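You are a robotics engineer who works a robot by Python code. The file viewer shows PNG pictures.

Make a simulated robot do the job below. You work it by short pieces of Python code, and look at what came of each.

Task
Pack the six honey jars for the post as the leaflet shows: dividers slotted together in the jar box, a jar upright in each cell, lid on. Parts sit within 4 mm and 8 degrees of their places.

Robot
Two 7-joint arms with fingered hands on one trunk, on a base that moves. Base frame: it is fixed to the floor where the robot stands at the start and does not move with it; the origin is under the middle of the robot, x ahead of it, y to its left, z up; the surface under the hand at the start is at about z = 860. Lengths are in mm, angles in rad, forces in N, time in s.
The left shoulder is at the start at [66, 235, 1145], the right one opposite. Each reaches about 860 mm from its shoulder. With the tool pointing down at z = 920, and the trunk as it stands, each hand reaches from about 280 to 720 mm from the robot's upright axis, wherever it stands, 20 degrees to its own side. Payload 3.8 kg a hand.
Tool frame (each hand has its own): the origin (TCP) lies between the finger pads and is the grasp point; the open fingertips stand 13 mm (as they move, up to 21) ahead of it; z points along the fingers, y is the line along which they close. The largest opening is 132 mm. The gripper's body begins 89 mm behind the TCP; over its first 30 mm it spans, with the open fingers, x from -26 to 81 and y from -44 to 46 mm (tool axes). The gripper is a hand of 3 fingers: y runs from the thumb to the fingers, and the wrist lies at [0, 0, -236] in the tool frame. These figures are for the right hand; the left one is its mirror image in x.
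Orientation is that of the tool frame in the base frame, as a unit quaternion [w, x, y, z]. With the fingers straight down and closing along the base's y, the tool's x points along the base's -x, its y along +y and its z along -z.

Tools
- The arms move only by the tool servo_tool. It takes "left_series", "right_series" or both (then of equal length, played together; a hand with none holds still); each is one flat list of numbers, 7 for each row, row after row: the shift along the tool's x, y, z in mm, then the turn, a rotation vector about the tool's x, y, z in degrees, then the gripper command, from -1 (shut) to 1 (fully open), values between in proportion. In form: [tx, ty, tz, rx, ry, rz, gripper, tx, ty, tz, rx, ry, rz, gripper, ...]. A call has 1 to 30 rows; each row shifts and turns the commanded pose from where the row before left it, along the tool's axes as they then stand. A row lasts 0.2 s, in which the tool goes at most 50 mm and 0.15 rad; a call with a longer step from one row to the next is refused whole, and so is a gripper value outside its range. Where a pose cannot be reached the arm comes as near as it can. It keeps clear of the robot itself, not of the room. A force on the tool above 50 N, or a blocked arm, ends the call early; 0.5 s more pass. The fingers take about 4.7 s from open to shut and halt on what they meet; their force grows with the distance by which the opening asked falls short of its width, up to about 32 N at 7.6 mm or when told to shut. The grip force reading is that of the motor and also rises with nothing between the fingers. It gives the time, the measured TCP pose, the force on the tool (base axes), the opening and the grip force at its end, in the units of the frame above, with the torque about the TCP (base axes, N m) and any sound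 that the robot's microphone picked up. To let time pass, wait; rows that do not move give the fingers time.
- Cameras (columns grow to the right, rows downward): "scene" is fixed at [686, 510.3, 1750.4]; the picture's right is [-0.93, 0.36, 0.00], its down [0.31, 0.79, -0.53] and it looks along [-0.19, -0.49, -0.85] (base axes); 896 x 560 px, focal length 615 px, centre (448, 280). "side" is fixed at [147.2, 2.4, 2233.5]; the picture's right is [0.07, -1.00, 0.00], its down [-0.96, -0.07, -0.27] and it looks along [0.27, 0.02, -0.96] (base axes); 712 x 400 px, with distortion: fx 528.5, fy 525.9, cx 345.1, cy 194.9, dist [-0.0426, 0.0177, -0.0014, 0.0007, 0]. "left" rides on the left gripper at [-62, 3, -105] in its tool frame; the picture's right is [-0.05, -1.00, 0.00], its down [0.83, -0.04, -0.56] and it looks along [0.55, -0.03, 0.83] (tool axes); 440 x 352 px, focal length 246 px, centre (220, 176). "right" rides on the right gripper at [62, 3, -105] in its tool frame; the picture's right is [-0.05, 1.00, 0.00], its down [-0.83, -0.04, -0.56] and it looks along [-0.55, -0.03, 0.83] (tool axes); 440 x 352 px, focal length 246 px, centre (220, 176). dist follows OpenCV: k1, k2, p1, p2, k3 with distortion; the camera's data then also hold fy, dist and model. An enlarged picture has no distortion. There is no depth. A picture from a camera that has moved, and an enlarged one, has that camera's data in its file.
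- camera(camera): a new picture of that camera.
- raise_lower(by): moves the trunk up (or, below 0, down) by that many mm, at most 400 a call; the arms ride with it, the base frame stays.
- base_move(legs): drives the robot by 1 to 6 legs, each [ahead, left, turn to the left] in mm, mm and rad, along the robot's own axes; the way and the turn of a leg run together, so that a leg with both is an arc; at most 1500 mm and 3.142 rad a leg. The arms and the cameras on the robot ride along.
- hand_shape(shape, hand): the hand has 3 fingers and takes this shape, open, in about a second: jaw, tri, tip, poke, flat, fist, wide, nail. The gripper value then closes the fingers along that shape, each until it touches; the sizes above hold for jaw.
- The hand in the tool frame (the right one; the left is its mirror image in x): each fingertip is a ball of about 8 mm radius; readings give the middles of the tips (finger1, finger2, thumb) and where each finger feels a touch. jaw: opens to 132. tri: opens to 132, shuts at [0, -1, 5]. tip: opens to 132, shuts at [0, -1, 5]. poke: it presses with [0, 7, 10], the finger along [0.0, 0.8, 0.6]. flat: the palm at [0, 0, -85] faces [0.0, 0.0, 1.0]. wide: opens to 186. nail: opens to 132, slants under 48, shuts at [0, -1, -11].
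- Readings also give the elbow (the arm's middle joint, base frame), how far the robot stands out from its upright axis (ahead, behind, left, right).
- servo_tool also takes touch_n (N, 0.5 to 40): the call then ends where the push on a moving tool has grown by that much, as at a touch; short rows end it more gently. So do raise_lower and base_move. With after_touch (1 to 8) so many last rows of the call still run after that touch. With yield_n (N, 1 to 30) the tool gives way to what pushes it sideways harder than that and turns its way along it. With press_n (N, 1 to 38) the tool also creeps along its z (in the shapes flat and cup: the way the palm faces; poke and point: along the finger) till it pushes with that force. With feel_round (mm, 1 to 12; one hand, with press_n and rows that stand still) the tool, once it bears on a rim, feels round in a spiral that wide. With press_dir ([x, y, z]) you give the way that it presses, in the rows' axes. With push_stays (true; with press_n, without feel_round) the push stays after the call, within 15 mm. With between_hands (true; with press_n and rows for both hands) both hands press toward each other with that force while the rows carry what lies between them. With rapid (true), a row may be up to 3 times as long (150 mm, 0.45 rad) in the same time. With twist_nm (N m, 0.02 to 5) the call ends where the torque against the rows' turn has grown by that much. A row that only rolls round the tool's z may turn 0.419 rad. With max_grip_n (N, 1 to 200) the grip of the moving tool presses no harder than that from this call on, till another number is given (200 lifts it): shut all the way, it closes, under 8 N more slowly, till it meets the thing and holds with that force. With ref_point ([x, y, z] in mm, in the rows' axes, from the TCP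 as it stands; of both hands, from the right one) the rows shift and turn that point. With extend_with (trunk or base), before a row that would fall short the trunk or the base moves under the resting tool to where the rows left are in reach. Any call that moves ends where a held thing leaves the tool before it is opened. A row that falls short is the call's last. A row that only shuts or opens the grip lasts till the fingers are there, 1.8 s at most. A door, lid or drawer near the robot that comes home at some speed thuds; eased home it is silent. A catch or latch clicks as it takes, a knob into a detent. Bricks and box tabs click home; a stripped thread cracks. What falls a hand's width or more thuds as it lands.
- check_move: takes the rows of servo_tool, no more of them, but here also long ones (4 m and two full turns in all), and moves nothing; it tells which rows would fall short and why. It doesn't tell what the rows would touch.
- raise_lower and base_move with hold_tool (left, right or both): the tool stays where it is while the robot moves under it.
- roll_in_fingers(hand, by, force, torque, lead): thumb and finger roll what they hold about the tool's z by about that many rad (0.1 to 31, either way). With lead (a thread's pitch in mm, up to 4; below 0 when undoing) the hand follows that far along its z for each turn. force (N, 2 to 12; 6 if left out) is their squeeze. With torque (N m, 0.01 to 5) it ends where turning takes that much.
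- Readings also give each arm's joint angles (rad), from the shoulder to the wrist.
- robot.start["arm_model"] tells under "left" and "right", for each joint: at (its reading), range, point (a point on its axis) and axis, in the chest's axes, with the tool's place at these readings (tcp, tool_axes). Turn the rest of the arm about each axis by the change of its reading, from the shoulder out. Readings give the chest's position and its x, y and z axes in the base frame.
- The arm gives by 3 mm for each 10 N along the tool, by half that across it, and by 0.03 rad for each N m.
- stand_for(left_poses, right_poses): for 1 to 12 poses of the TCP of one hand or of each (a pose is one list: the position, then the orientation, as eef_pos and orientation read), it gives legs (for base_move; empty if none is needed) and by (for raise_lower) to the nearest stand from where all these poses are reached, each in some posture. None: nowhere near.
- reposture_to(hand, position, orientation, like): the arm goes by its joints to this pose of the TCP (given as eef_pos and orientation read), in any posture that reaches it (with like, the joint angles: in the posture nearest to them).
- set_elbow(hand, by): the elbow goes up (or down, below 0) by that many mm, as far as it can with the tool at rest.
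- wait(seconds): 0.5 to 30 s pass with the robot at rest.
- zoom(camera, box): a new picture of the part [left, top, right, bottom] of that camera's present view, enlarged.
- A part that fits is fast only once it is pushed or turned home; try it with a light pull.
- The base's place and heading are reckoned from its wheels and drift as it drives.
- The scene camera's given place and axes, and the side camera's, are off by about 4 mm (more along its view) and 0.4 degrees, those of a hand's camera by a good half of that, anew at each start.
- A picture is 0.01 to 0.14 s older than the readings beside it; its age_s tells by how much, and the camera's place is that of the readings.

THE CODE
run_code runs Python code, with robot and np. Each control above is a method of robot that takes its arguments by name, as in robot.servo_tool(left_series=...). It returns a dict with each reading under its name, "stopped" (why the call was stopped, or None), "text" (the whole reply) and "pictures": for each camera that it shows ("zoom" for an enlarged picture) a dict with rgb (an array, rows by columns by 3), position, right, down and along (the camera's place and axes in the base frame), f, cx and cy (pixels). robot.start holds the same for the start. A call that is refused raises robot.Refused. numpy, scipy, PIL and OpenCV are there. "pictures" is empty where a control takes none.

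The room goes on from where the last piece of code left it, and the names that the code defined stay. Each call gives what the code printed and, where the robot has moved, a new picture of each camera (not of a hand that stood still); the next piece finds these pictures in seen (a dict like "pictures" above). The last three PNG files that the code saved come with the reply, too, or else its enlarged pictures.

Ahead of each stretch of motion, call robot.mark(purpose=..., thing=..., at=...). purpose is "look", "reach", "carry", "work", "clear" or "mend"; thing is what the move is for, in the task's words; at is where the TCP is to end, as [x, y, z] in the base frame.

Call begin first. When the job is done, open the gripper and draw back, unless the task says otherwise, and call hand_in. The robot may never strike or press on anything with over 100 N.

Request:
begin()

```text
The code runs in /workdir/runs/start0.
time: 0.0
left_eef_pos: [476.9, 171.1, 1082.9]
left_orientation: [0.0, 0.0, 1.0, 0.0]
left_force: [-0.3, 0.7, 0.1]
left_torque: [0.03, 0.0, -0.01]
left_grip_width: 131.9
left_gripper_force: 0.0
left_shape: jaw
left_fingertips: [[-12.5, 74.0, 5.2], [11.5, 74.3, 5.4], [-0.6, -74.9, 4.2]]
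left_joint angles: [1.869, 1.075, -0.942, 1.712, -1.339, 1.929, -0.447]
left_elbow: [330.4, 408.8, 1209.5]
right_eef_pos: [393.5, -196.1, 1083.8]
right_orientation: [0.001, 0.0, 1.0, 0.0]
right_force: [-0.9, -0.4, 0.1]
right_torque: [-0.01, -0.01, 0.02]
right_grip_width: 131.7
right_gripper_force: 0.2
right_shape: jaw
right_fingertips: [[11.7, 73.6, 5.4], [-12.7, 74.5, 5.3], [0.1, -74.4, 4.0]]
right_joint angles: [1.695, 1.185, -0.674, 2.044, 1.92, -2.011, -0.227]
right_elbow: [304.3, -450.1, 1185.1]
trunk travel left (down, up): [-431.0, 51.0]
robot x, y, heading: [0.4, -1.9, -0.003]
stands out: [565.0, 280.0, 480.0, 522.0]
chest position: [20.6, -0.2, 1134.6]
chest axes: [[0.9454, 0.0, -0.3259], [0.0, 1.0, 0.0], [0.3259, 0.0, 0.9454]]
at 0 s; pictures: scene, right, left, side
```

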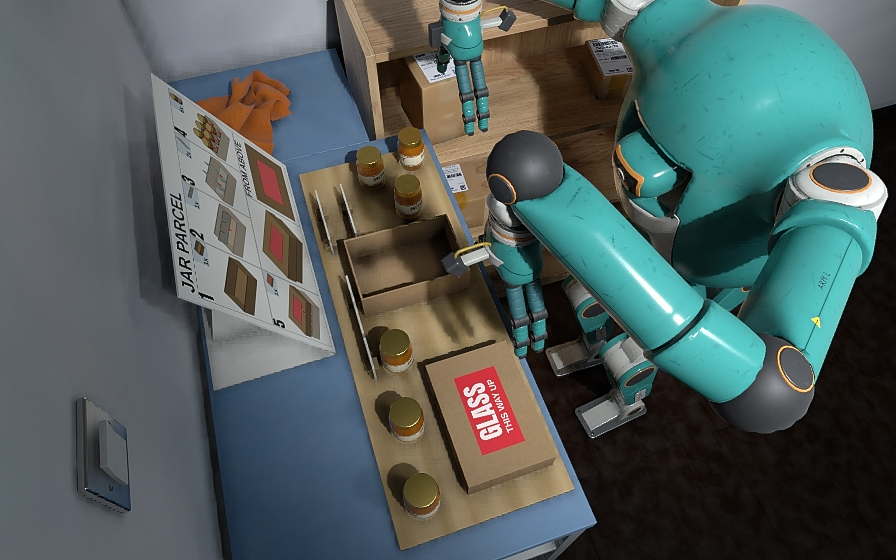

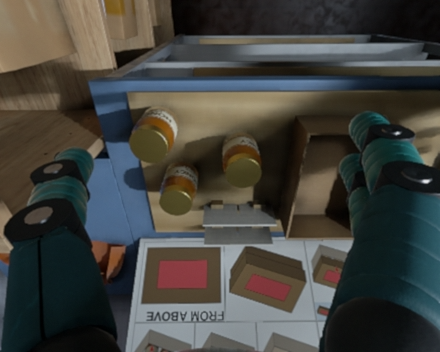

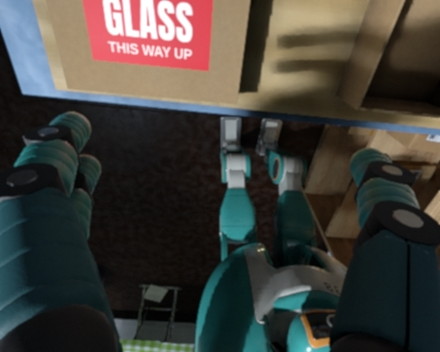

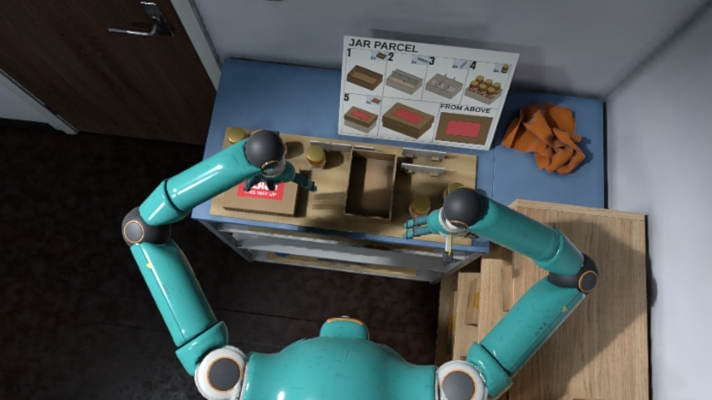

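```python
from PIL import Image
import json
def save(p,name):
    Image.fromarray(np.asarray(p['rgb']).astype(np.uint8)).save(name)
print(robot.start.keys())
for k,v in robot.start['pictures'].items():
    print(k,{a:b for a,b in v.items() if a!='rgb'})
print(robot.start['arm_model'])
z=robot.zoom(camera='side',box=[330,25,530,160]); 
print(z['text']); print({a:b for a,b in z['pictures']['zoom'].items() if a!='rgb'}, z['pictures']['zoom']['rgb'].shape)
save(z['pictures']['zoom'],'a.png')
z=robot.zoom(camera='side',box=[290,125,490,240]); save(z['pictures']['zoom'],'b.png')
z=robot.zoom(camera='scene',box=[280,110,500,390]); save(z['pictures']['zoom'],'c.png')
```

```text
dict_keys(['stopped', 'text', 'time', 'left_eef_pos', 'left_orientation', 'left_force', 'left_torque', 'left_grip_width', 'left_gripper_force', 'left_shape', 'left_fingertips', 'left_joint angles', 'left_elbow', 'right_eef_pos', 'right_orientation', 'right_force', 'right_torque', 'right_grip_width', 'right_gripper_force', 'right_shape', 'right_fingertips', 'right_joint angles', 'right_elbow', 'trunk travel left (down, up)', 'robot x, y, heading', 'stands out', 'chest position', 'chest axes', 'pictures', 'arm_model'])
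scene {'position': array([ 686. ,  510.3, 1750.4]), 'right': array([-0.931,  0.365,  0.   ]), 'down': array([ 0.3101,  0.791 , -0.5274]), 'along': array([-0.1925, -0.4911, -0.8496]), 'f': 614.9, 'cx': 448.0, 'cy': 280.0, 'age_s': 0.098}
right {'position': array([ 330.2, -192.6, 1188.1]), 'right': array([ 5.130e-02,  9.986e-01, -3.000e-04]), 'down': array([ 0.8309, -0.0425,  0.5548]), 'along': array([ 0.554 , -0.0288, -0.832 ]), 'f': 246.2, 'cx': 220.0, 'cy': 176.0, 'age_s': 0.04}
left {'position': array([ 538.8,  174.2, 1188. ]), 'right': array([ 5.250e-02, -9.986e-01, -5.000e-04]), 'down': array([-0.8298, -0.0439,  0.5563]), 'along': array([-0.5555, -0.0288, -0.831 ]), 'f': 246.2, 'cx': 220.0, 'cy': 176.0, 'age_s': 0.017}
side {'position': array([ 147.2,    2.4, 2233.5]), 'right': array([ 0.075 , -0.9972,  0.    ]), 'down': array([-0.9607, -0.0722, -0.2681]), 'along': array([ 0.2674,  0.0201, -0.9634]), 'f': 528.5, 'cx': 345.1, 'cy': 194.9, 'fy': 525.9, 'dist': array([-0.0426,  0.0177, -0.0014,  0.0007,  0.    ]), 'model': 'radial', 'age_s': 0.092}
{'left': {'at': [1.87012, 1.0753, -0.94248, 1.71182, -1.33919, 1.92824, -0.44611], 'range': [[-1.15192, 2.96706], [-0.40143, 2.56563], [-2.56563, 2.56563], [0.03491, 2.51327], [-2.86234, 2.86234], [-2.00713, 2.00713], [-3.00197, 3.00197]], 'point': [[20.0, 173.9, 0.0], [39.5, 235.1, 25.2], [105.5, 293.8, 64.7], [270.4, 407.9, 172.3], [317.4, 342.0, 230.5], [371.7, 171.0, 324.1], [389.6, 171.0, 272.1]], 'axis': [[0.0, -0.9553, -0.2955], [-0.2948, -0.2824, 0.9129], [-0.6824, -0.6065, -0.408], [0.6316, -0.2084, -0.7467], [-0.2682, 0.845, -0.4627], [0.8529, 0.4316, 0.2937], [-0.3257, 0.0002, 0.9455]], 'slides': [False, False, False, False, False, False, False], 'tcp': [448.7, 171.0, 100.7], 'tool_axes': [[-0.9455, -0.0002, -0.3257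], [-0.0001, 1.0, -0.0003], [0.3257, -0.0002, -0.9455]]}, 'right': {'at': [1.69524, 1.18525, -0.67317, 2.04396, 1.92021, -2.0101, -0.22672], 'range': [[-1.15192, 2.96706], [-0.40143, 2.56563], [-2.56563, 2.56563], [0.03491, 2.51327], [-2.86234, 2.86234], [-2.00713, 2.00713], [-3.00197, 3.00197]], 'point': [[20.0, -173.9, 0.0], [40.2, -236.1, 21.9], [101.0, -305.4, 51.3], [254.1, -448.6, 140.0], [280.9, -375.1, 201.8], [291.7, -196.6, 296.6], [309.7, -196.6, 244.6]], 'axis': [[0.0, -0.9553, 0.2955], [0.1241, -0.2932, -0.948], [0.6282, -0.7163, 0.3038], [-0.6779, -0.3122, 0.6656], [0.0537, 0.8819, 0.4684], [0.921, -0.225, 0.3181], [0.3265, -0.0001, -0.9452]], 'slides': [False, False, False, False, False, False, False], 'tcp': [368.9, -196.6, 73.2], 'tool_axes': [[-0.9452, 0.0001, -0.3265], [0.0001, 1.0, 0.0], [0.3265, -0.0001, -0.9452]]}}
2.91 times; it has an f, cx and cy of its own
{'position': array([ 147.2,    2.4, 2233.5]), 'right': array([ 0.075 , -0.9972,  0.    ]), 'down': array([-0.9607, -0.0722, -0.2681]), 'along': array([ 0.2674,  0.0201, -0.9634]), 'f': 1536.3, 'cx': 107.3, 'cy': 499.4, 'age_s': 0.092} (398, 712, 3)
at 0 s; pictures: a.png, b.png, c.png
```

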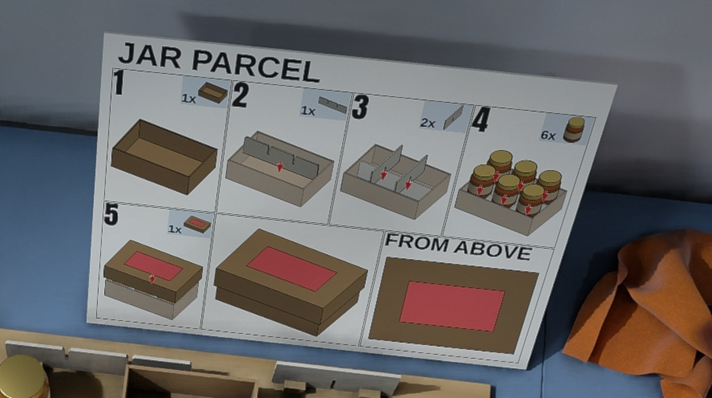

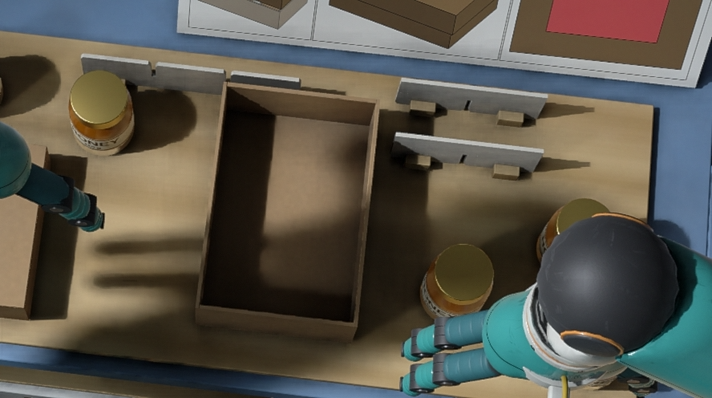

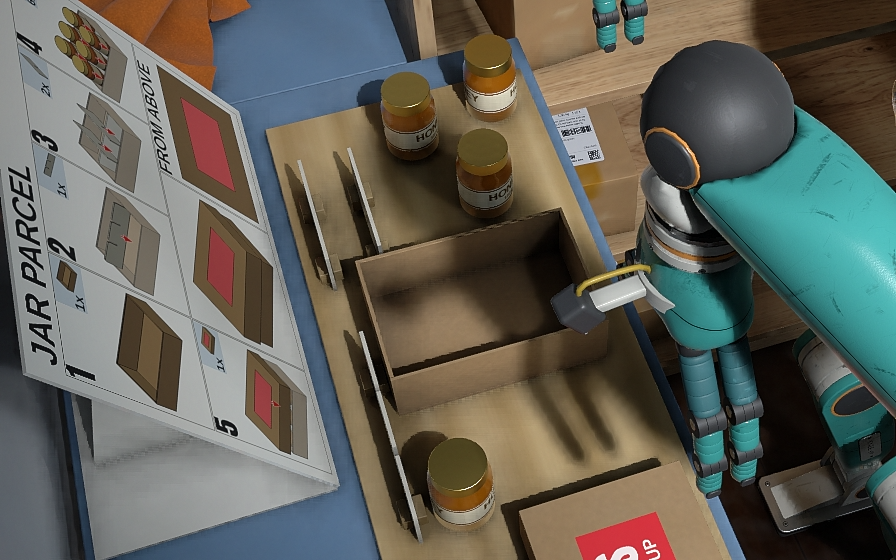

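```python
Z={}
def zoom(cam,box,name):
    z=robot.zoom(camera=cam,box=box); p=z['pictures']['zoom']; Z[name]=p; save(p,name+'.png'); print(name,z['text'][:60],p['f'],p['cx'],p['cy'],p['rgb'].shape); return p
zoom('side',[340,42,430,95],'a')
zoom('side',[420,50,510,105],'b')
zoom('side',[335,88,440,147],'c')
```

```text
a 7.41 times; it has an f, cx and cy of its own 3918.6 59.4 1142.5 (398, 712, 3)
b 7.11 times; it has an f, cx and cy of its own 3755.8 -499.8 1040.0 (398, 712, 3)
c 6.68 times; it has an f, cx and cy of its own 3532.9 72.1 719.4 (398, 712, 3)
at 0 s; pictures: a.png, b.png, c.png
```

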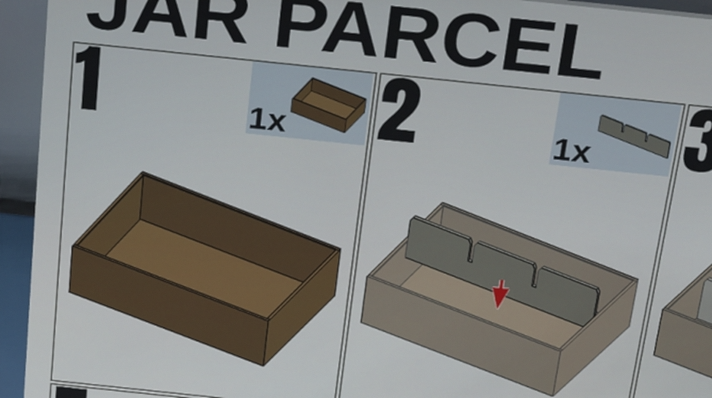

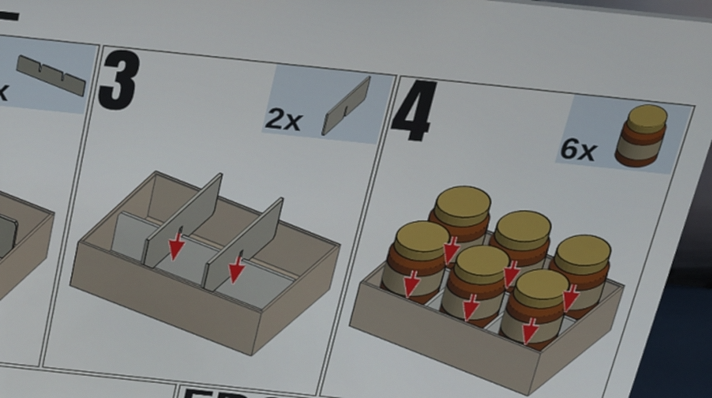

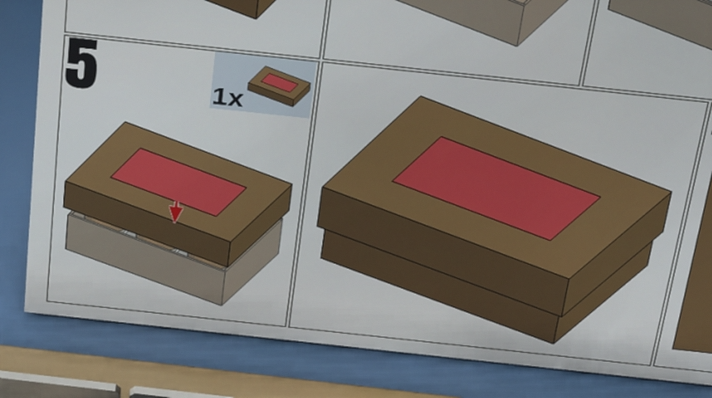

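```python
zoom('side',[305,140,435,225],'s_box')
zoom('side',[295,128,385,178],'s_long')
zoom('side',[385,140,465,185],'s_short')
```

```text
s_box 4.65 times; it has an f, cx and cy of its own 2458.5 240.0 256.6 (398, 712, 3)
s_long 7.90 times; it has an f, cx and cy of its own 4174.4 396.4 531.3 (398, 712, 3)
s_short 8.76 times; it has an f, cx and cy of its own 4632.3 -345.2 484.3 (398, 712, 3)
at 0 s; pictures: s_box.png, s_long.png, s_short.png
```

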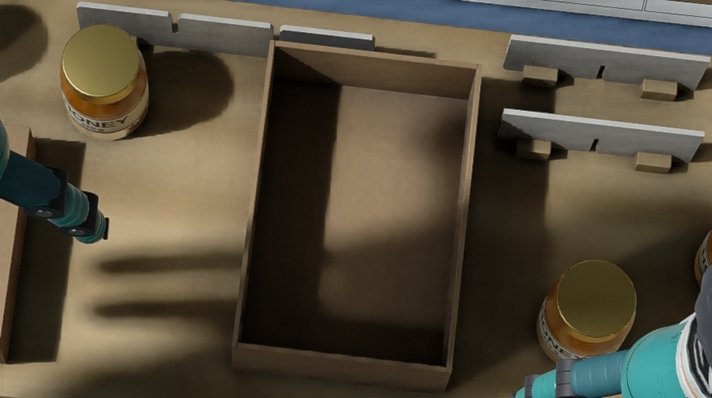

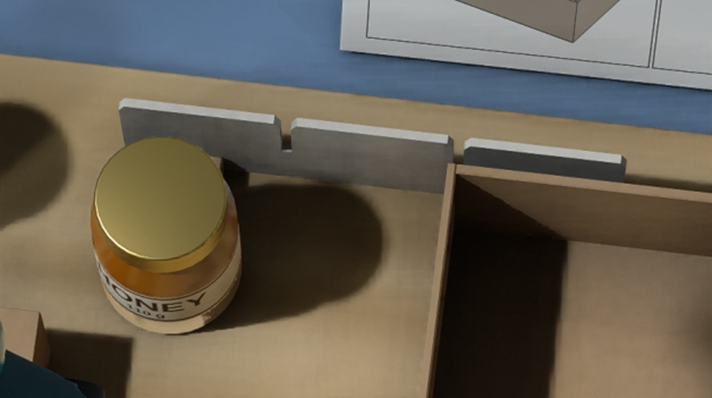

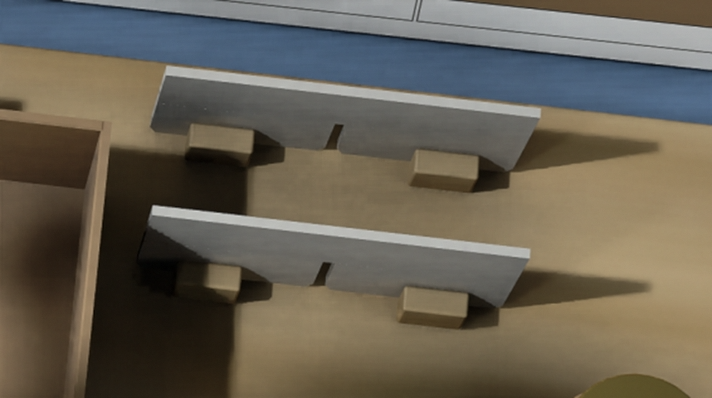

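```python
zoom('scene',[325,205,485,325],'c_box')
zoom('scene',[300,265,440,385],'c_long')
zoom('scene',[280,175,400,260],'c_short')
```

```text
c_box 4.67 times; it has an f, cx and cy of its own 2869.4 648.7 350.0 (560, 896, 3)
c_long 4.67 times; it has an f, cx and cy of its own 2869.4 812.0 70.0 (560, 896, 3)
c_short 6.59 times; it has an f, cx and cy of its own 4051.0 1159.5 691.8 (560, 896, 3)
at 0 s; pictures: c_box.png, c_long.png, c_short.png
```

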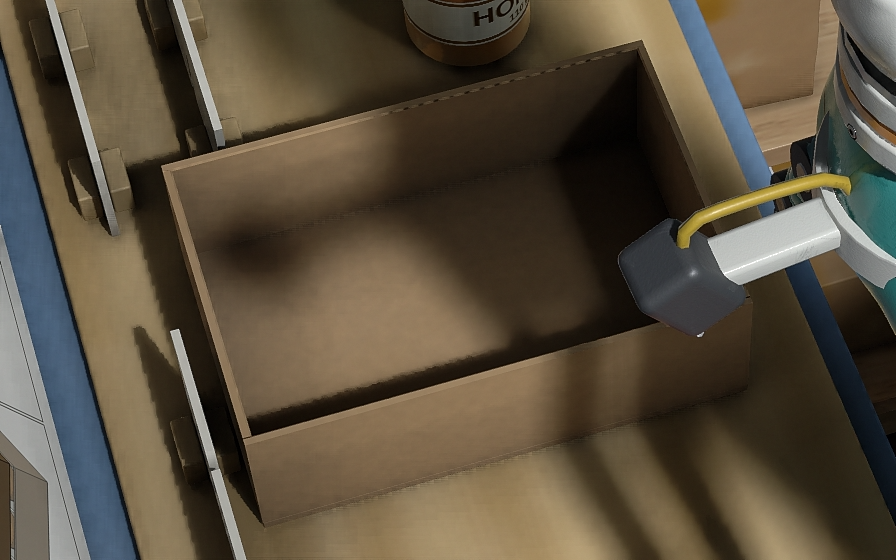

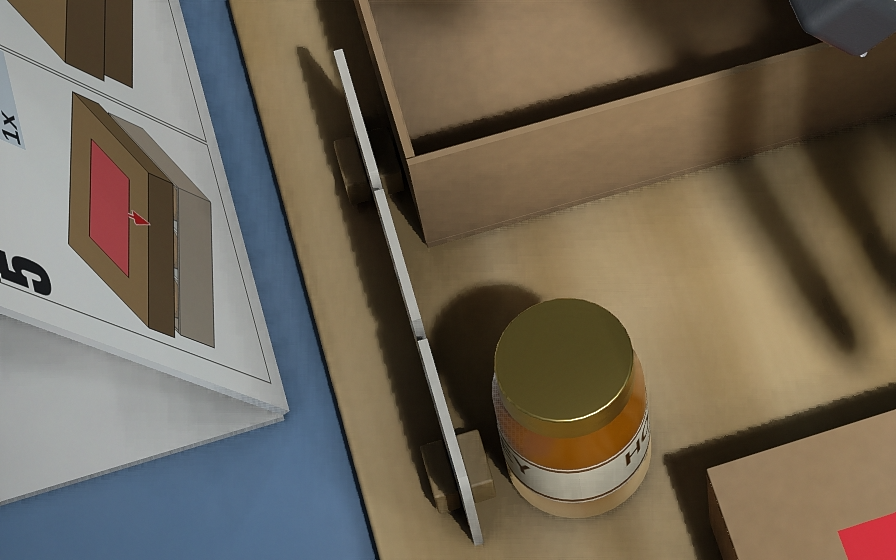

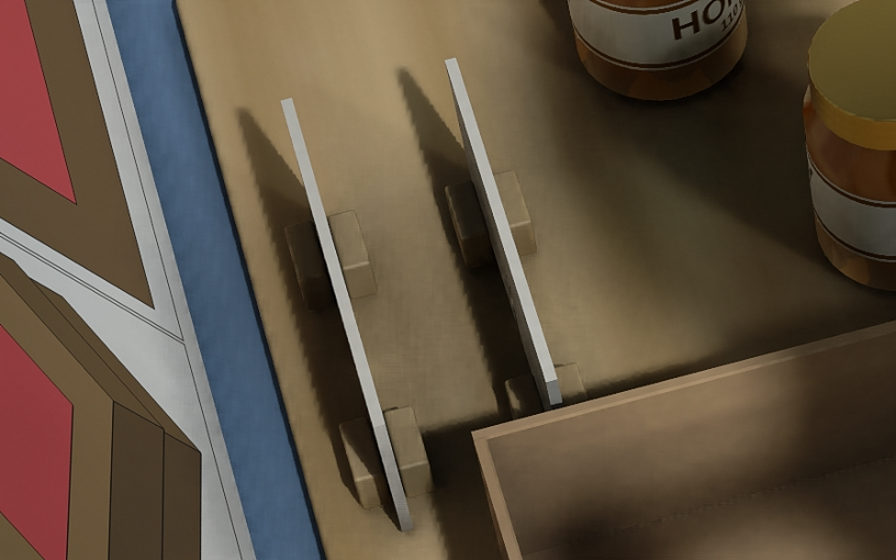

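```python
zoom('scene',[370,320,590,540],'c_lid')
zoom('side',[200,120,330,225],'s_lid')
zoom('scene',[330,115,470,230],'c_jarsR')
```

```text
c_lid 2.55 times; it has an f, cx and cy of its own 1565.2 366.5 -101.8 (560, 896, 3)
s_lid 3.76 times; it has an f, cx and cy of its own 1984.8 657.9 283.5 (398, 712, 3)
c_jarsR 4.87 times; it has an f, cx and cy of its own 2994.2 681.7 803.5 (560, 896, 3)
at 0 s; pictures: c_lid.png, s_lid.png, c_jarsR.png
```

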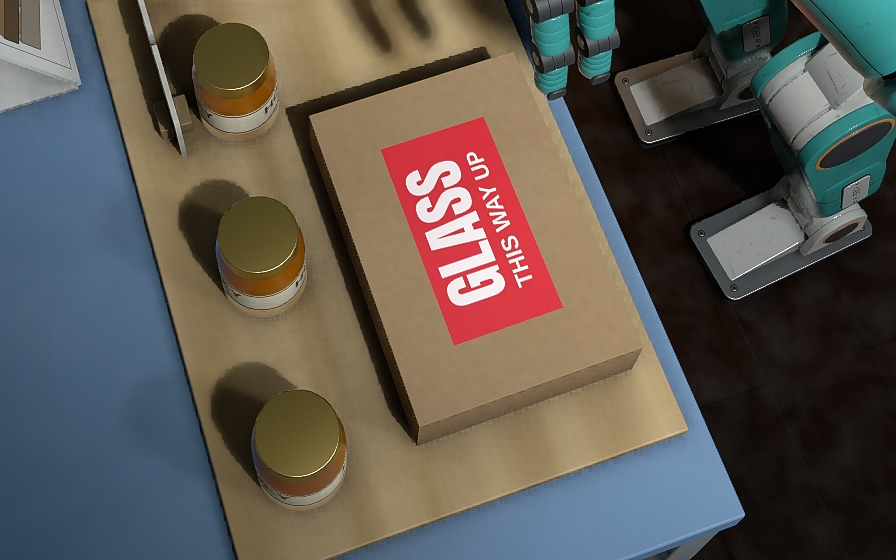

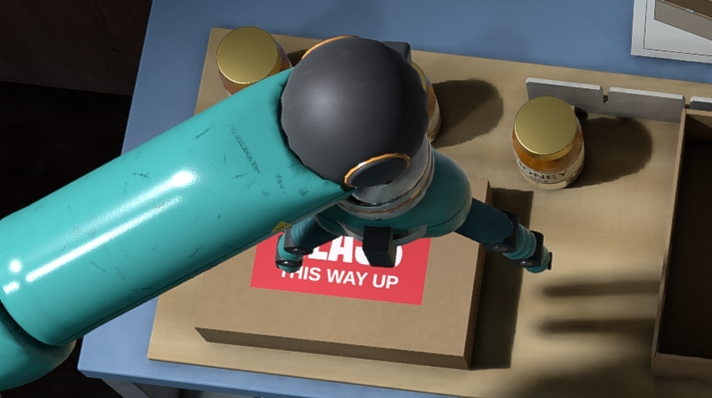

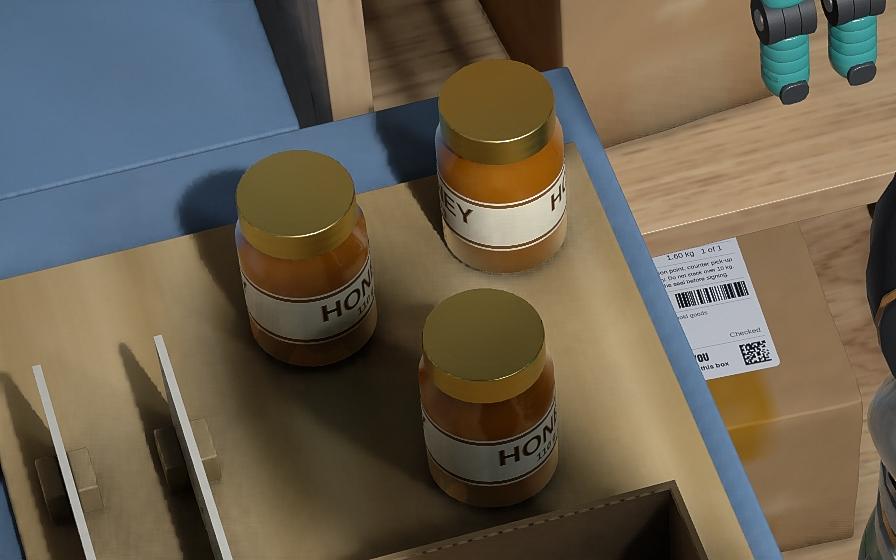

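```python
zoom('right',[115,90,295,250],'r_1')
zoom('right',[190,100,370,250],'r_2')
zoom('left',[260,0,440,144],'l_1')
```

```text
r_1 2.20 times; it has an f, cx and cy of its own 541.7 253.0 189.2 (352, 440, 3)
r_2 2.35 times; it has an f, cx and cy of its own 577.8 79.2 178.3 (352, 440, 3)
l_1 2.44 times; it has an f, cx and cy of its own 601.8 -97.8 430.2 (352, 440, 3)
at 0 s; pictures: r_1.png, r_2.png, l_1.png
```

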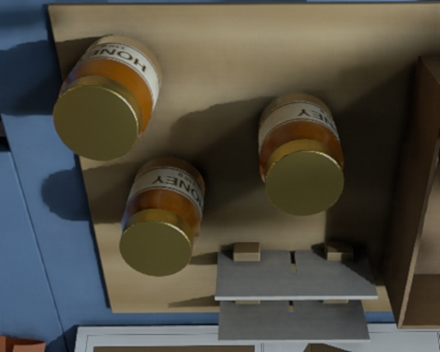

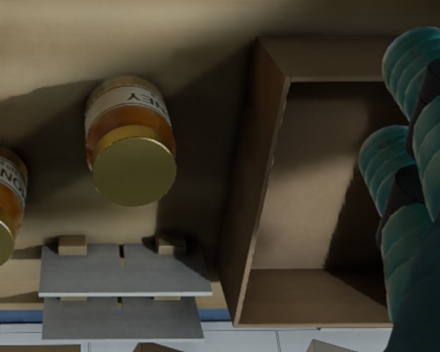

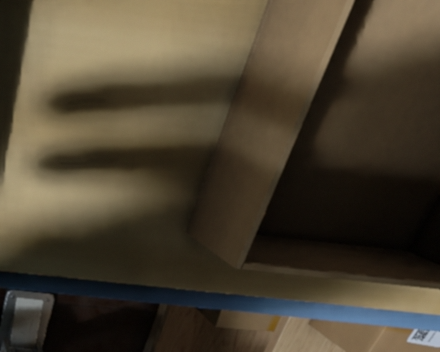

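```python
np.set_printoptions(precision=1,suppress=True,linewidth=160)
def ray(p,uv):
    d=np.array(p['along'])+np.array(p['right'])*(uv[0]-p['cx'])/p['f']+np.array(p['down'])*(uv[1]-p['cy'])/p.get('fy',p['f'])
    return np.array(p['position'],float),d/np.linalg.norm(d)
def proj(p,X):
    d=np.array(X,float)-p['position']; z=d@p['along']
    return np.array([p['cx']+p['f']*(d@p['right'])/z,p['cy']+p.get('fy',p['f'])*(d@p['down'])/z]).T
def onz(p,uv,z):
    o,d=ray(p,uv); return o+d*(z-o[2])/d[2]
def tri(*obs):
    A=np.zeros((3,3));b=np.zeros(3);R=[]
    for n,uv in obs:
        o,d=ray(Z[n] if isinstance(n,str) else n,uv); M=np.eye(3)-np.outer(d,d);A+=M;b+=M@o;R.append((o,M))
    X=np.linalg.solve(A,b); return X,np.array([np.linalg.norm(M@(X-o)) for o,M in R])
P={
'box_far_right':[('s_box',(481,64)),('c_box',(162,166)),('r_2',(233,327))],
'box_far_left':[('s_box',(271,41)),('c_box',(243,440))],
'box_near_right':[('s_box',(451,372)),('c_box',(642,41)),('r_2',(285,76))],
'box_near_left':[('s_box',(233,347)),('c_box',(752,299)),('l_1',(241,269))],
'box_near_left_bot':[('c_box',(749,390)),('l_1',(191,234))],
'long_top_left':[('s_long',(122,103)),('c_long',(470,510))],
'long_top_right':[('s_long',(624,159)),('c_long',(338,50))],
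'sfar_left':[('s_short',(166,71)),('c_short',(379,426)),('r_2',(203,338))],
'sfar_right':[('s_short',(541,113)),('c_short',(287,99)),('r_2',(42,339))],
'snear_left':[('s_short',(152,211)),('c_short',(551,380)),('r_2',(212,293))],
'snear_right':[('s_short',(530,255)),('c_short',(450,59)),('r_2',(38,294))],
'jar_R1':[('s_box',(596,299)),('c_jarsR',(484,334)),('r_1',(304,182))],
'jar_R2':[('c_jarsR',(296,193)),('r_1',(156,248))],
'jar_R3':[('c_jarsR',(496,100)),('r_1',(96,122))],
'jar_L1':[('s_long',(160,199)),('c_long',(564,359))],
'jar_L3':[('s_lid',(247,55)),('c_lid',(297,433))],
'lid_nl':[('s_lid',(195,328)),('c_lid',(642,348))],
'lid_nr':[('s_lid',(467,356)),('c_lid',(513,52))],
'lid_fr':[('s_lid',(488,179)),('c_lid',(309,116))],
'mat_nl':[('s_lid',(148,358)),('c_lid',(688,430))],
'mat_nr':[('c_jarsR',(574,143)),('r_1',(50,5))],
}
for k,v in P.items(): print(k,*tri(*v))
```

```text
box_far_right [ 632.6 -101.7  922.1] [4.3 2.  3.5]
box_far_left [636.8  21.  930.9] [1. 1.]
box_near_right [453.4 -93.3 919.8] [3.4 1.8 2.7]
box_near_left [459.2  28.  932.1] [2.5 2.9 4.4]
box_near_left_bot [409.9 -72.4 682.1] [0.9 0.9]
long_top_left [656.7 135.2 908.8] [1.8 1.8]
long_top_right [646.1 -36.3 920.4] [0.3 0.3]
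sfar_left [ 653.3 -118.8  913. ] [4.3 1.9 3.4]
sfar_right [ 647.2 -231.7  914.3] [4.  1.6 3.4]
snear_left [ 608.4 -116.3  913.8] [3.8 1.6 3.1]
snear_right [ 602.5 -229.8  914.3] [3.9 1.5 4. ]
jar_R1 [ 496.5 -169.4  934.4] [3.8 1.6 3.3]
jar_R2 [ 537.3 -260.9  934.4] [1.8 1.8]
jar_R3 [ 452.7 -280.   932.5] [1.6 1.6]
jar_L1 [613.1 114.7 943. ] [0.8 0.8]
jar_L3 [649.4 326.  944.7] [1.6 1.6]
lid_nl [460.3 344.  909.4] [1.8 1.8]
lid_nr [453.5 156.6 909.5] [0.1 0.1]
lid_fr [581.  153.7 914.2] [1. 1.]
mat_nl [445.9 385.  867.3] [1.7 1.7]
mat_nr [ 410.3 -316.6  858.9] [1.7 1.7]
at 0 s; pictures: none, as the robot has not moved
```

```python
from scipy.spatial.transform import Rotation as Rot
import cv2
def q2R(q): return Rot.from_quat([q[1],q[2],q[3],q[0]]).as_matrix()
def R2q(R):
    q=Rot.from_matrix(R).as_quat(); return [q[3],q[0],q[1],q[2]]
S=robot.start
def pose(h,s=None):
    s=s or S
    return np.array(s[h+'_eef_pos'],float),q2R(s[h+'_orientation'])
def tips(h,s=None):
    s=s or S
    p,R=pose(h,s); return p+np.array(s[h+'_fingertips'])@R.T
print(repr(S['left_orientation']),repr(S['left_eef_pos']), repr(S['pictures']['left']['right'].tolist()))
C0=S['pictures']
def zat(cam,X,half,name,camp=None):
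    p=camp or C0[cam]; 
    uv=proj(p,X)
    if cam=='side':
        d=np.array(X,float)-p['position']; x=d@p['right']/(d@p['along']); y=d@p['down']/(d@p['along']); r2=x*x+y*y; k=p['dist']; s=1+k[0]*r2+k[1]*r2*r2
        uv=np.array([p['cx']+p['f']*x*s,p['cy']+p['fy']*y*s])
    H,W=p['rgb'].shape[:2]; hw=half*W/H
    u=min(max(uv[0],hw),W-hw); v=min(max(uv[1],half),H-half)
    z=robot.zoom(camera=cam,box=[float(u-hw),float(v-half),float(u+hw),float(v+half)]); q=z['pictures']['zoom']; q['cam']=cam; Z[name]=q; return q
def over(p,balls=(),lines=(),sc=1,gain=1.0):
    im=np.clip(255*(np.asarray(p['rgb'])/255.)**(1/gain),0,255).astype(np.uint8).copy()
    if sc!=1: im=cv2.resize(im,None,fx=sc,fy=sc,interpolation=cv2.INTER_CUBIC)
    f=lambda X:tuple(int(round(a*16)) for a in (proj(p,X)*sc-0.5))
    for X,r in balls:
        z=(np.array(X)-p['position'])@p['along']; cv2.circle(im,f(X),int(16*sc*r*p['f']/z),(255,0,0),1,cv2.LINE_AA,4)
    for a,b in lines: cv2.line(im,f(a),f(b),(0,255,0),1,cv2.LINE_AA,4)
    return im
ims=[]
for h in ['left','right']:
    T=tips(h)
    q=zat('scene',T[:2].mean(0),35,'ct_'+h); ims.append(over(q,[(t,8) for t in T],gain=1.4))
Image.fromarray(np.vstack(ims)).save('a.png')
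ims=[]
for h in ['left','right']:
    T=tips(h)
    row=[]
    for j,X in enumerate([T[:2].mean(0),T[2]]):
        q=zat('side',X,25,'st_%s%d'%(h,j)); row.append(over(q,[(t,8) for t in T],gain=1.4))
    ims.append(np.hstack(row))
Image.fromarray(np.vstack(ims)).save('b.png')
Image.fromarray(np.hstack([over(C0[h],[(t,8) for t in tips(h)],sc=2,gain=1.4) for h in ['left','right']])).save('c.png')
```

```text
[0.0, 0.0, 1.0, 0.0] [476.9, 171.1, 1082.9] [0.0525, -0.9986, -0.0005]
at 0 s; pictures: a.png, b.png, c.png
```

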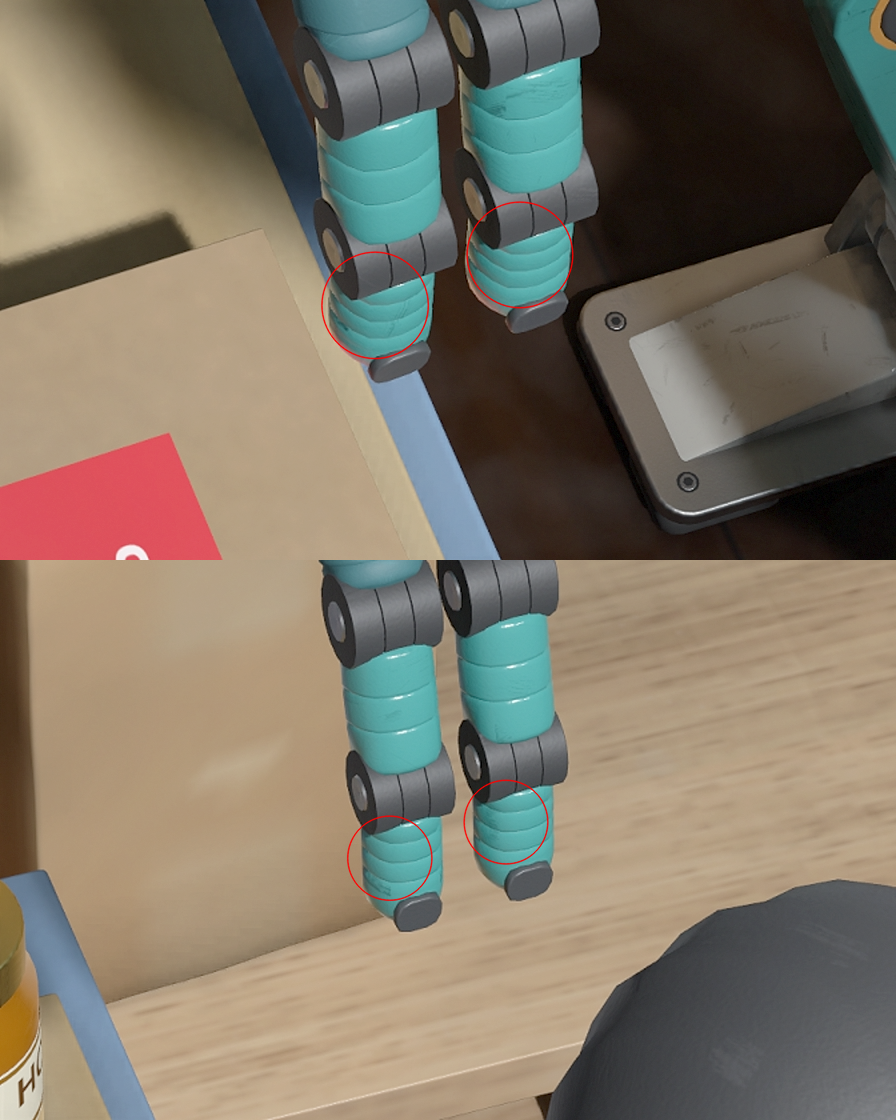

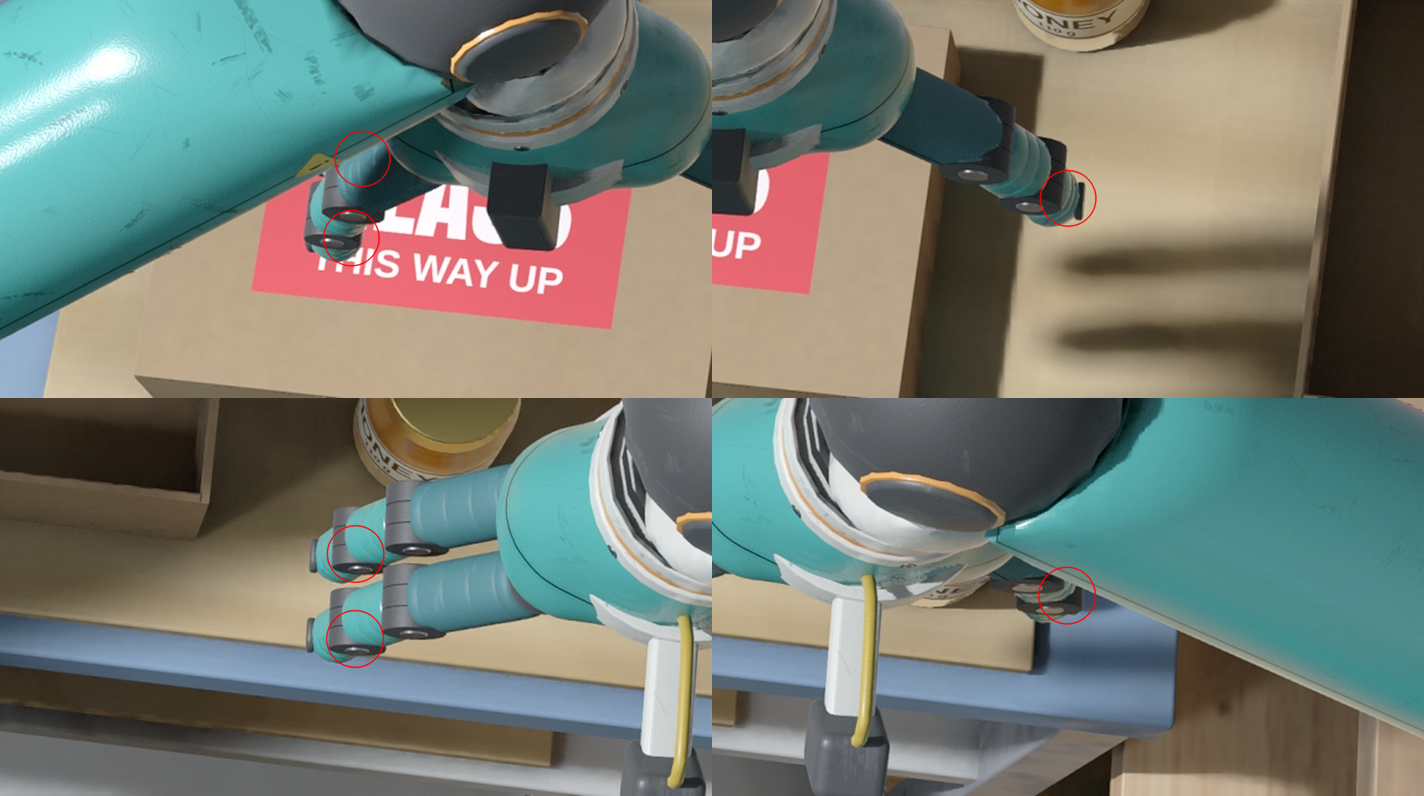

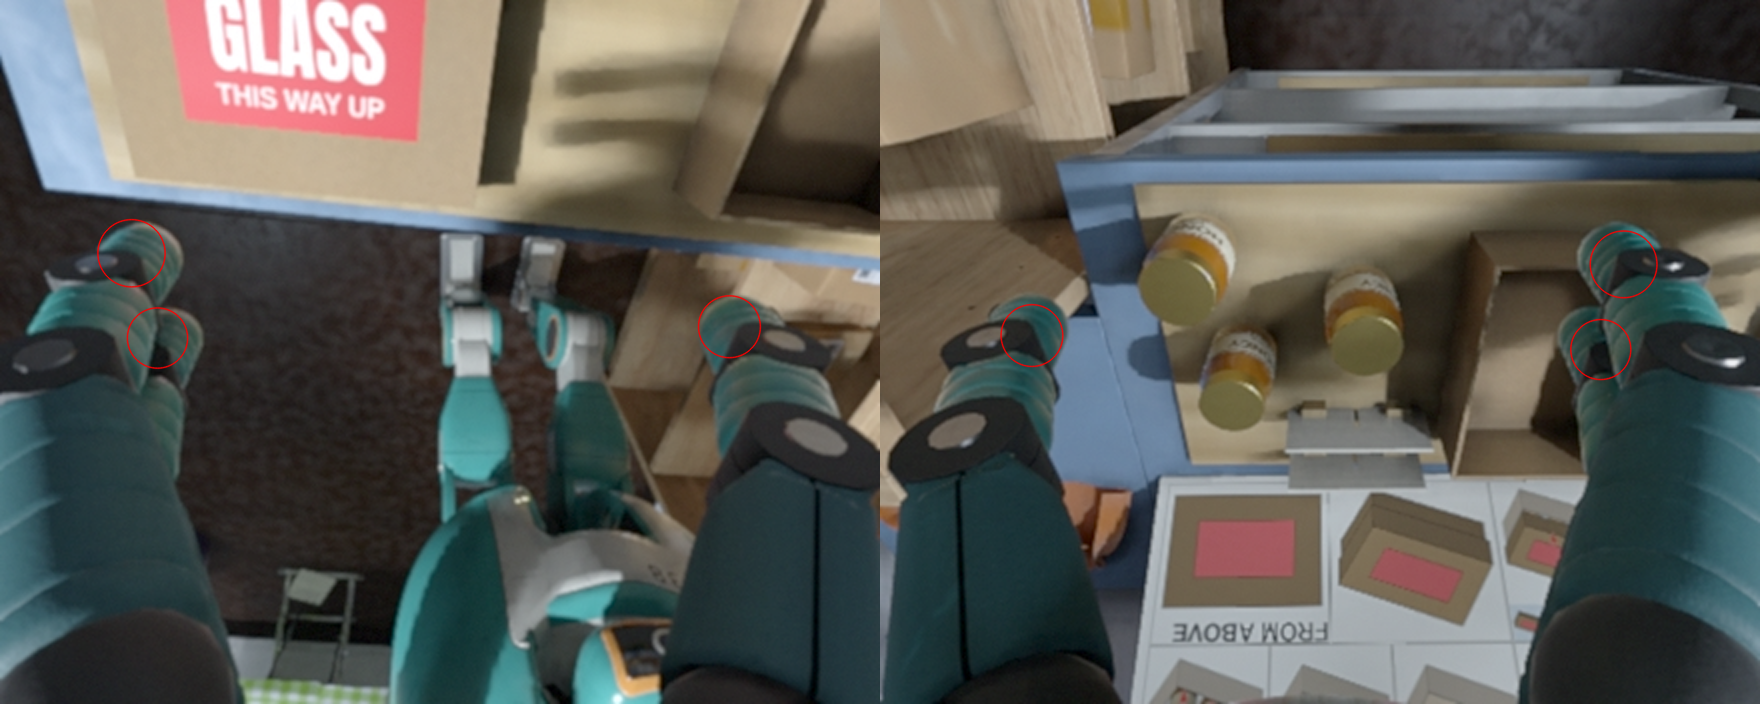

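```python
from scipy.optimize import least_squares
for n in Z:
    if 'cam' not in Z[n]: Z[n]['cam']={'s':'side','c':'scene','r':'right','l':'left'}.get(n[0],'side')
for h in ['left','right']:
    Z[h+'0']=dict(C0[h],cam=h)
def corr(p,d):
    B=np.array([p['right'],p['down'],p['along']]).T
    U,_,Vt=np.linalg.svd(B);B=U@Vt
    B2=B@Rot.from_rotvec(np.radians(d[3:])).as_matrix()
    return dict(p,position=p['position']+B@d[:3],right=B2[:,0],down=B2[:,1],along=B2[:,2])
M=dict(z0=861,bx=545,by=-36,ba=-2.5,bL=180,bW=122,bH=62,t=3,
       lx=651,ly=50,la=87,lL=172,dH=50,s1x=605,s1y=-173,s1a=87,s2x=650,s2y=-175,s2a=87,sL=113,jH=73,
       R1x=496,R1y=-169,R2x=537,R2y=-261,R3x=453,R3y=-280,L1x=613,L1y=115,L2x=630,L2y=220,L3x=649,L3y=326,
       dx=520,dy=248,da=87,dL=188,dW=128,dHt=42, mx=545,my=30,ma=87,mL=700,mW=260)
def rect(x,y,a,u,v,z):
    c,s=np.cos(np.radians(a)),np.sin(np.radians(a)); return np.array([x+c*u-s*v,y+s*u+c*v,z])
box=lambda m,i,j,k=1:rect(m['bx'],m['by'],m['ba'],i*m['bL']/2,j*m['bW']/2,m['z0']+k*m['bH'])
lid=lambda m,i,j,k=1:rect(m['dx'],m['dy'],m['da'],i*m['dL']/2,j*m['dW']/2,m['z0']+k*m['dHt'])
mat=lambda m,i,j:rect(m['mx'],m['my'],m['ma'],i*m['mL']/2,j*m['mW']/2,m['z0'])
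lng=lambda m,i,k=1,j=0:rect(m['lx'],m['ly'],m['la'],i*m['lL']/2,j*2,m['z0']+k*m['dH'])
sh=lambda m,n,i,k=1,j=0:rect(m[n+'x'],m[n+'y'],m[n+'a'],i*m['sL']/2,j*2,m['z0']+k*m['dH'])
jar=lambda m,n,k=1:np.array([m[n+'x'],m[n+'y'],m['z0']+k*m['jH']])
OBS=[]
def add(fn,*obs,s=0.5):
    for n,uv in obs: OBS.append((fn,n,np.array(uv,float),s))
add(lambda m:box(m,1,-1),*P['box_far_right']);add(lambda m:box(m,1,1),*P['box_far_left'])
add(lambda m:box(m,-1,-1),*P['box_near_right']);add(lambda m:box(m,-1,1),*P['box_near_left'])
add(lambda m:box(m,-1,1,0),*P['box_near_left_bot'],s=1)
add(lambda m:box(m,1,1,0),('c_box',(265,526)));add(lambda m:box(m,-1,-1,0),('r_2',(229,37)),('s_box',(444,394)))
add(lambda m:lng(m,1),('s_long',(120,103)));add(lambda m:lng(m,-1),('s_long',(626,159)),('c_long',(338,50)))
add(lambda m:lng(m,1,0),('c_long',(479,545)))
add(lambda m:sh(m,'s2',1),*P['sfar_left']);add(lambda m:sh(m,'s2',-1),*P['sfar_right'])
add(lambda m:sh(m,'s1',1),*P['snear_left']);add(lambda m:sh(m,'s1',-1),*P['snear_right'])
for n in ['R1','R2','R3','L1','L3']: add(lambda m,n=n:jar(m,n),*P['jar_'+n])
add(lambda m:jar(m,'L2'),('c_lid',(257,234)))
add(lambda m:lid(m,1,1),*P['lid_nl']);add(lambda m:lid(m,-1,1),*P['lid_nr'],('left0',(238,104.5)));add(lambda m:lid(m,-1,-1),*P['lid_fr'])
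add(lambda m:lid(m,1,-1),('c_lid',(419,428)));add(lambda m:lid(m,1,-1,0),('c_lid',(418,445)));add(lambda m:lid(m,1,1,0),('c_lid',(632,368)))
add(lambda m:mat(m,1,1),*P['mat_nl'],('left0',(56,89)));add(lambda m:mat(m,-1,1),*P['mat_nr'],('st_right1',(320,272)))
add(lambda m:mat(m,1,-1),('s_lid',(211,28)));add(lambda m:mat(m,-1,-1),('r_1',(112,312)))
TL,TR=tips('left'),tips('right')
add(lambda m:TL[0],('ct_left',(381,317)),('left0',(75,128.5)),s=0.8);add(lambda m:TL[1],('ct_left',(521,268)),('st_left0',(336,236)),('left0',(86.5,170)),s=.8)
add(lambda m:TL[2],('st_left1',(341,198)),('left0',(365,163)),s=.8)
add(lambda m:TR[1],('ct_right',(402,320)),('st_right0',(340,157)),('right0',(354,168.5)),s=.8);add(lambda m:TR[0],('ct_right',(514,287)),('st_right0',(338,237)),('right0',(365,128.5)),s=.8)
add(lambda m:TR[2],('st_right1',(333,198)),('right0',(78.5,163)),s=.8)
CAMS=['scene','side','left','right']; D={c:np.zeros(6) for c in CAMS}
SIG={'scene':np.array([3,3,5,.3,.3,.3]),'side':np.array([3,3,5,.3,.3,.3]),'left':np.array([1.7,1.7,2.5,.17,.17,.17]),'right':np.array([1.7,1.7,2.5,.17,.17,.17])}
def BA(show=1.5):
    keys=list(M)
    def unpack(x): return dict(zip(keys,x[24:])),{c:x[6*i:6*i+6] for i,c in enumerate(CAMS)}
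    def res(x):
        m,d=unpack(x); cp={}; r=[]
        for fn,n,uv,s in OBS:
            if n not in cp: cp[n]=corr(Z[n],d[Z[n]['cam']])
            p=cp[n]; X=fn(m); dist=(X-p['position'])@p['along']
            sp=np.hypot(s*p['f']/dist*0.8,0.6)
            r+=list((proj(p,X)-uv)/sp)
        for c in CAMS: r+=list(d[c]/SIG[c])
        r+=list((x[24:]-x0[24:])/100)
        return np.array(r)
    x0=np.r_[np.concatenate([D[c] for c in CAMS]),[M[k] for k in keys]]
    o=least_squares(res,x0,loss='soft_l1',f_scale=2)
    m,d=unpack(o.x);M.update(m);D.update(d)
    sd=np.sqrt(np.diag(np.linalg.inv(o.jac.T@o.jac)))
    print('; '.join('%s %.1f±%.1f'%(k,M[k],s) for k,s in zip(keys,sd[24:])))
    for c in CAMS: print(c,np.round(D[c],2).tolist())
    r=res(o.x)
    for i,(fn,n,uv,s) in enumerate(OBS):
        if np.abs(r[2*i:2*i+2]).max()>show: print(i,n,uv,r[2*i:2*i+2])
    print('rms',np.sqrt((r[:2*len(OBS)]**2).mean()))
BA()
cz=lambda n:corr(Z[n],D[Z[n]['cam']])
```

```text
z0 868.3±0.9; bx 545.4±0.4; by -40.0±0.4; ba -2.6±0.1; bL 179.3±0.4; bW 119.2±0.4; bH 58.6±0.6; t 3.0±100.0; lx 650.9±0.5; ly 43.1±0.5; la 87.3±0.2; lL 171.0±0.7; dH 50.1±0.6; s1x 605.4±0.5; s1y -175.0±0.5; s1a 87.2±0.2; s2x 650.1±0.5; s2y -177.1±0.6; s2a 87.2±0.2; sL 113.6±0.3; jH 71.7±0.6; R1x 496.2±0.5; R1y -171.2±0.5; R2x 538.5±0.6; R2y -260.5±0.7; R3x 453.7±0.6; R3y -278.9±0.7; L1x 613.8±0.5; L1y 109.9±0.5; L2x 634.9±0.7; L2y 216.4±0.7; L3x 650.4±0.7; L3y 322.7±0.7; dx 520.4±0.5; dy 244.5±0.5; da 88.0±0.1; dL 187.6±0.5; dW 128.3±0.4; dHt 41.4±0.9; mx 554.9±0.6; my 27.4±0.5; ma 87.2±0.1; mL 697.6±1.0; mW 252.9±0.8
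scene [-1.34, 2.47, -4.2, 0.34, 0.01, -0.23]
side [1.5, -1.28, -2.44, -0.07, 0.16, 0.11]
left [-2.55, -0.45, -1.52, -0.03, -0.19, -0.15]
right [0.6, 3.15, -3.53, 0.03, 0.18, 0.06]
4 c_box [243. 440.] [1.6 1.5]
8 s_box [233. 347.] [ 1.8 -0.2]
14 r_2 [229.  37.] [27.6 -1. ]
17 s_long [626. 159.] [-1.6  0.5]
18 c_long [338.  50.] [-1.  -1.5]
46 s_lid [467. 356.] [-2.4  0.5]
68 left0 [365. 163.] [2.9 1.2]
75 st_right1 [333. 198.] [ 1.3 -1.6]
rms 2.355245336957342
at 0 s; pictures: none, as the robot has not moved
```

```python
def model_lines(m,parts='blsjd'):
    L=[]
    cs=[(1,1),(1,-1),(-1,-1),(-1,1)]
    for fn,k in ((box,'b'),(lid,'d')):
        if k in parts:
            for a,b in zip(cs,cs[1:]+cs[:1]):
                L+=[(fn(m,*a),fn(m,*b)),(fn(m,*a,0),fn(m,*b,0)),(fn(m,*a),fn(m,*a,0))]
    F=[]
    if 'l' in parts: F+=[lambda i,k:lng(m,i,k)]
    if 's' in parts: F+=[lambda i,k:sh(m,'s1',i,k),lambda i,k:sh(m,'s2',i,k)]
    for f in F: L+=[(f(1,1),f(-1,1)),(f(1,0),f(-1,0)),(f(1,0),f(1,1)),(f(-1,0),f(-1,1))]
    if 'j' in parts:
        for n in ['R1','R2','R3','L1','L2','L3']:
            L+=circ(jar(m,n),22)+circ(jar(m,n,0.1),25.5)
    return L
def circ(c,r,n=24):
    a=np.linspace(0,2*np.pi,n+1);p=np.array(c)+r*np.c_[np.cos(a),np.sin(a),0*a]; return list(zip(p[:-1],p[1:]))
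L=model_lines(M)
Image.fromarray(np.hstack([over(cz(n),lines=L,sc=2,gain=1.5) for n in ['r_1','r_2']])).save('a.png')
Image.fromarray(np.vstack([over(cz(n),lines=L,sc=1,gain=1.5) for n in ['c_box','c_jarsR']])).save('b.png')
Image.fromarray(np.vstack([over(cz(n),lines=L,sc=2,gain=1.5) for n in ['s_box','s_long']])).save('c.png')
```

```text
at 0 s; pictures: a.png, b.png, c.png
```

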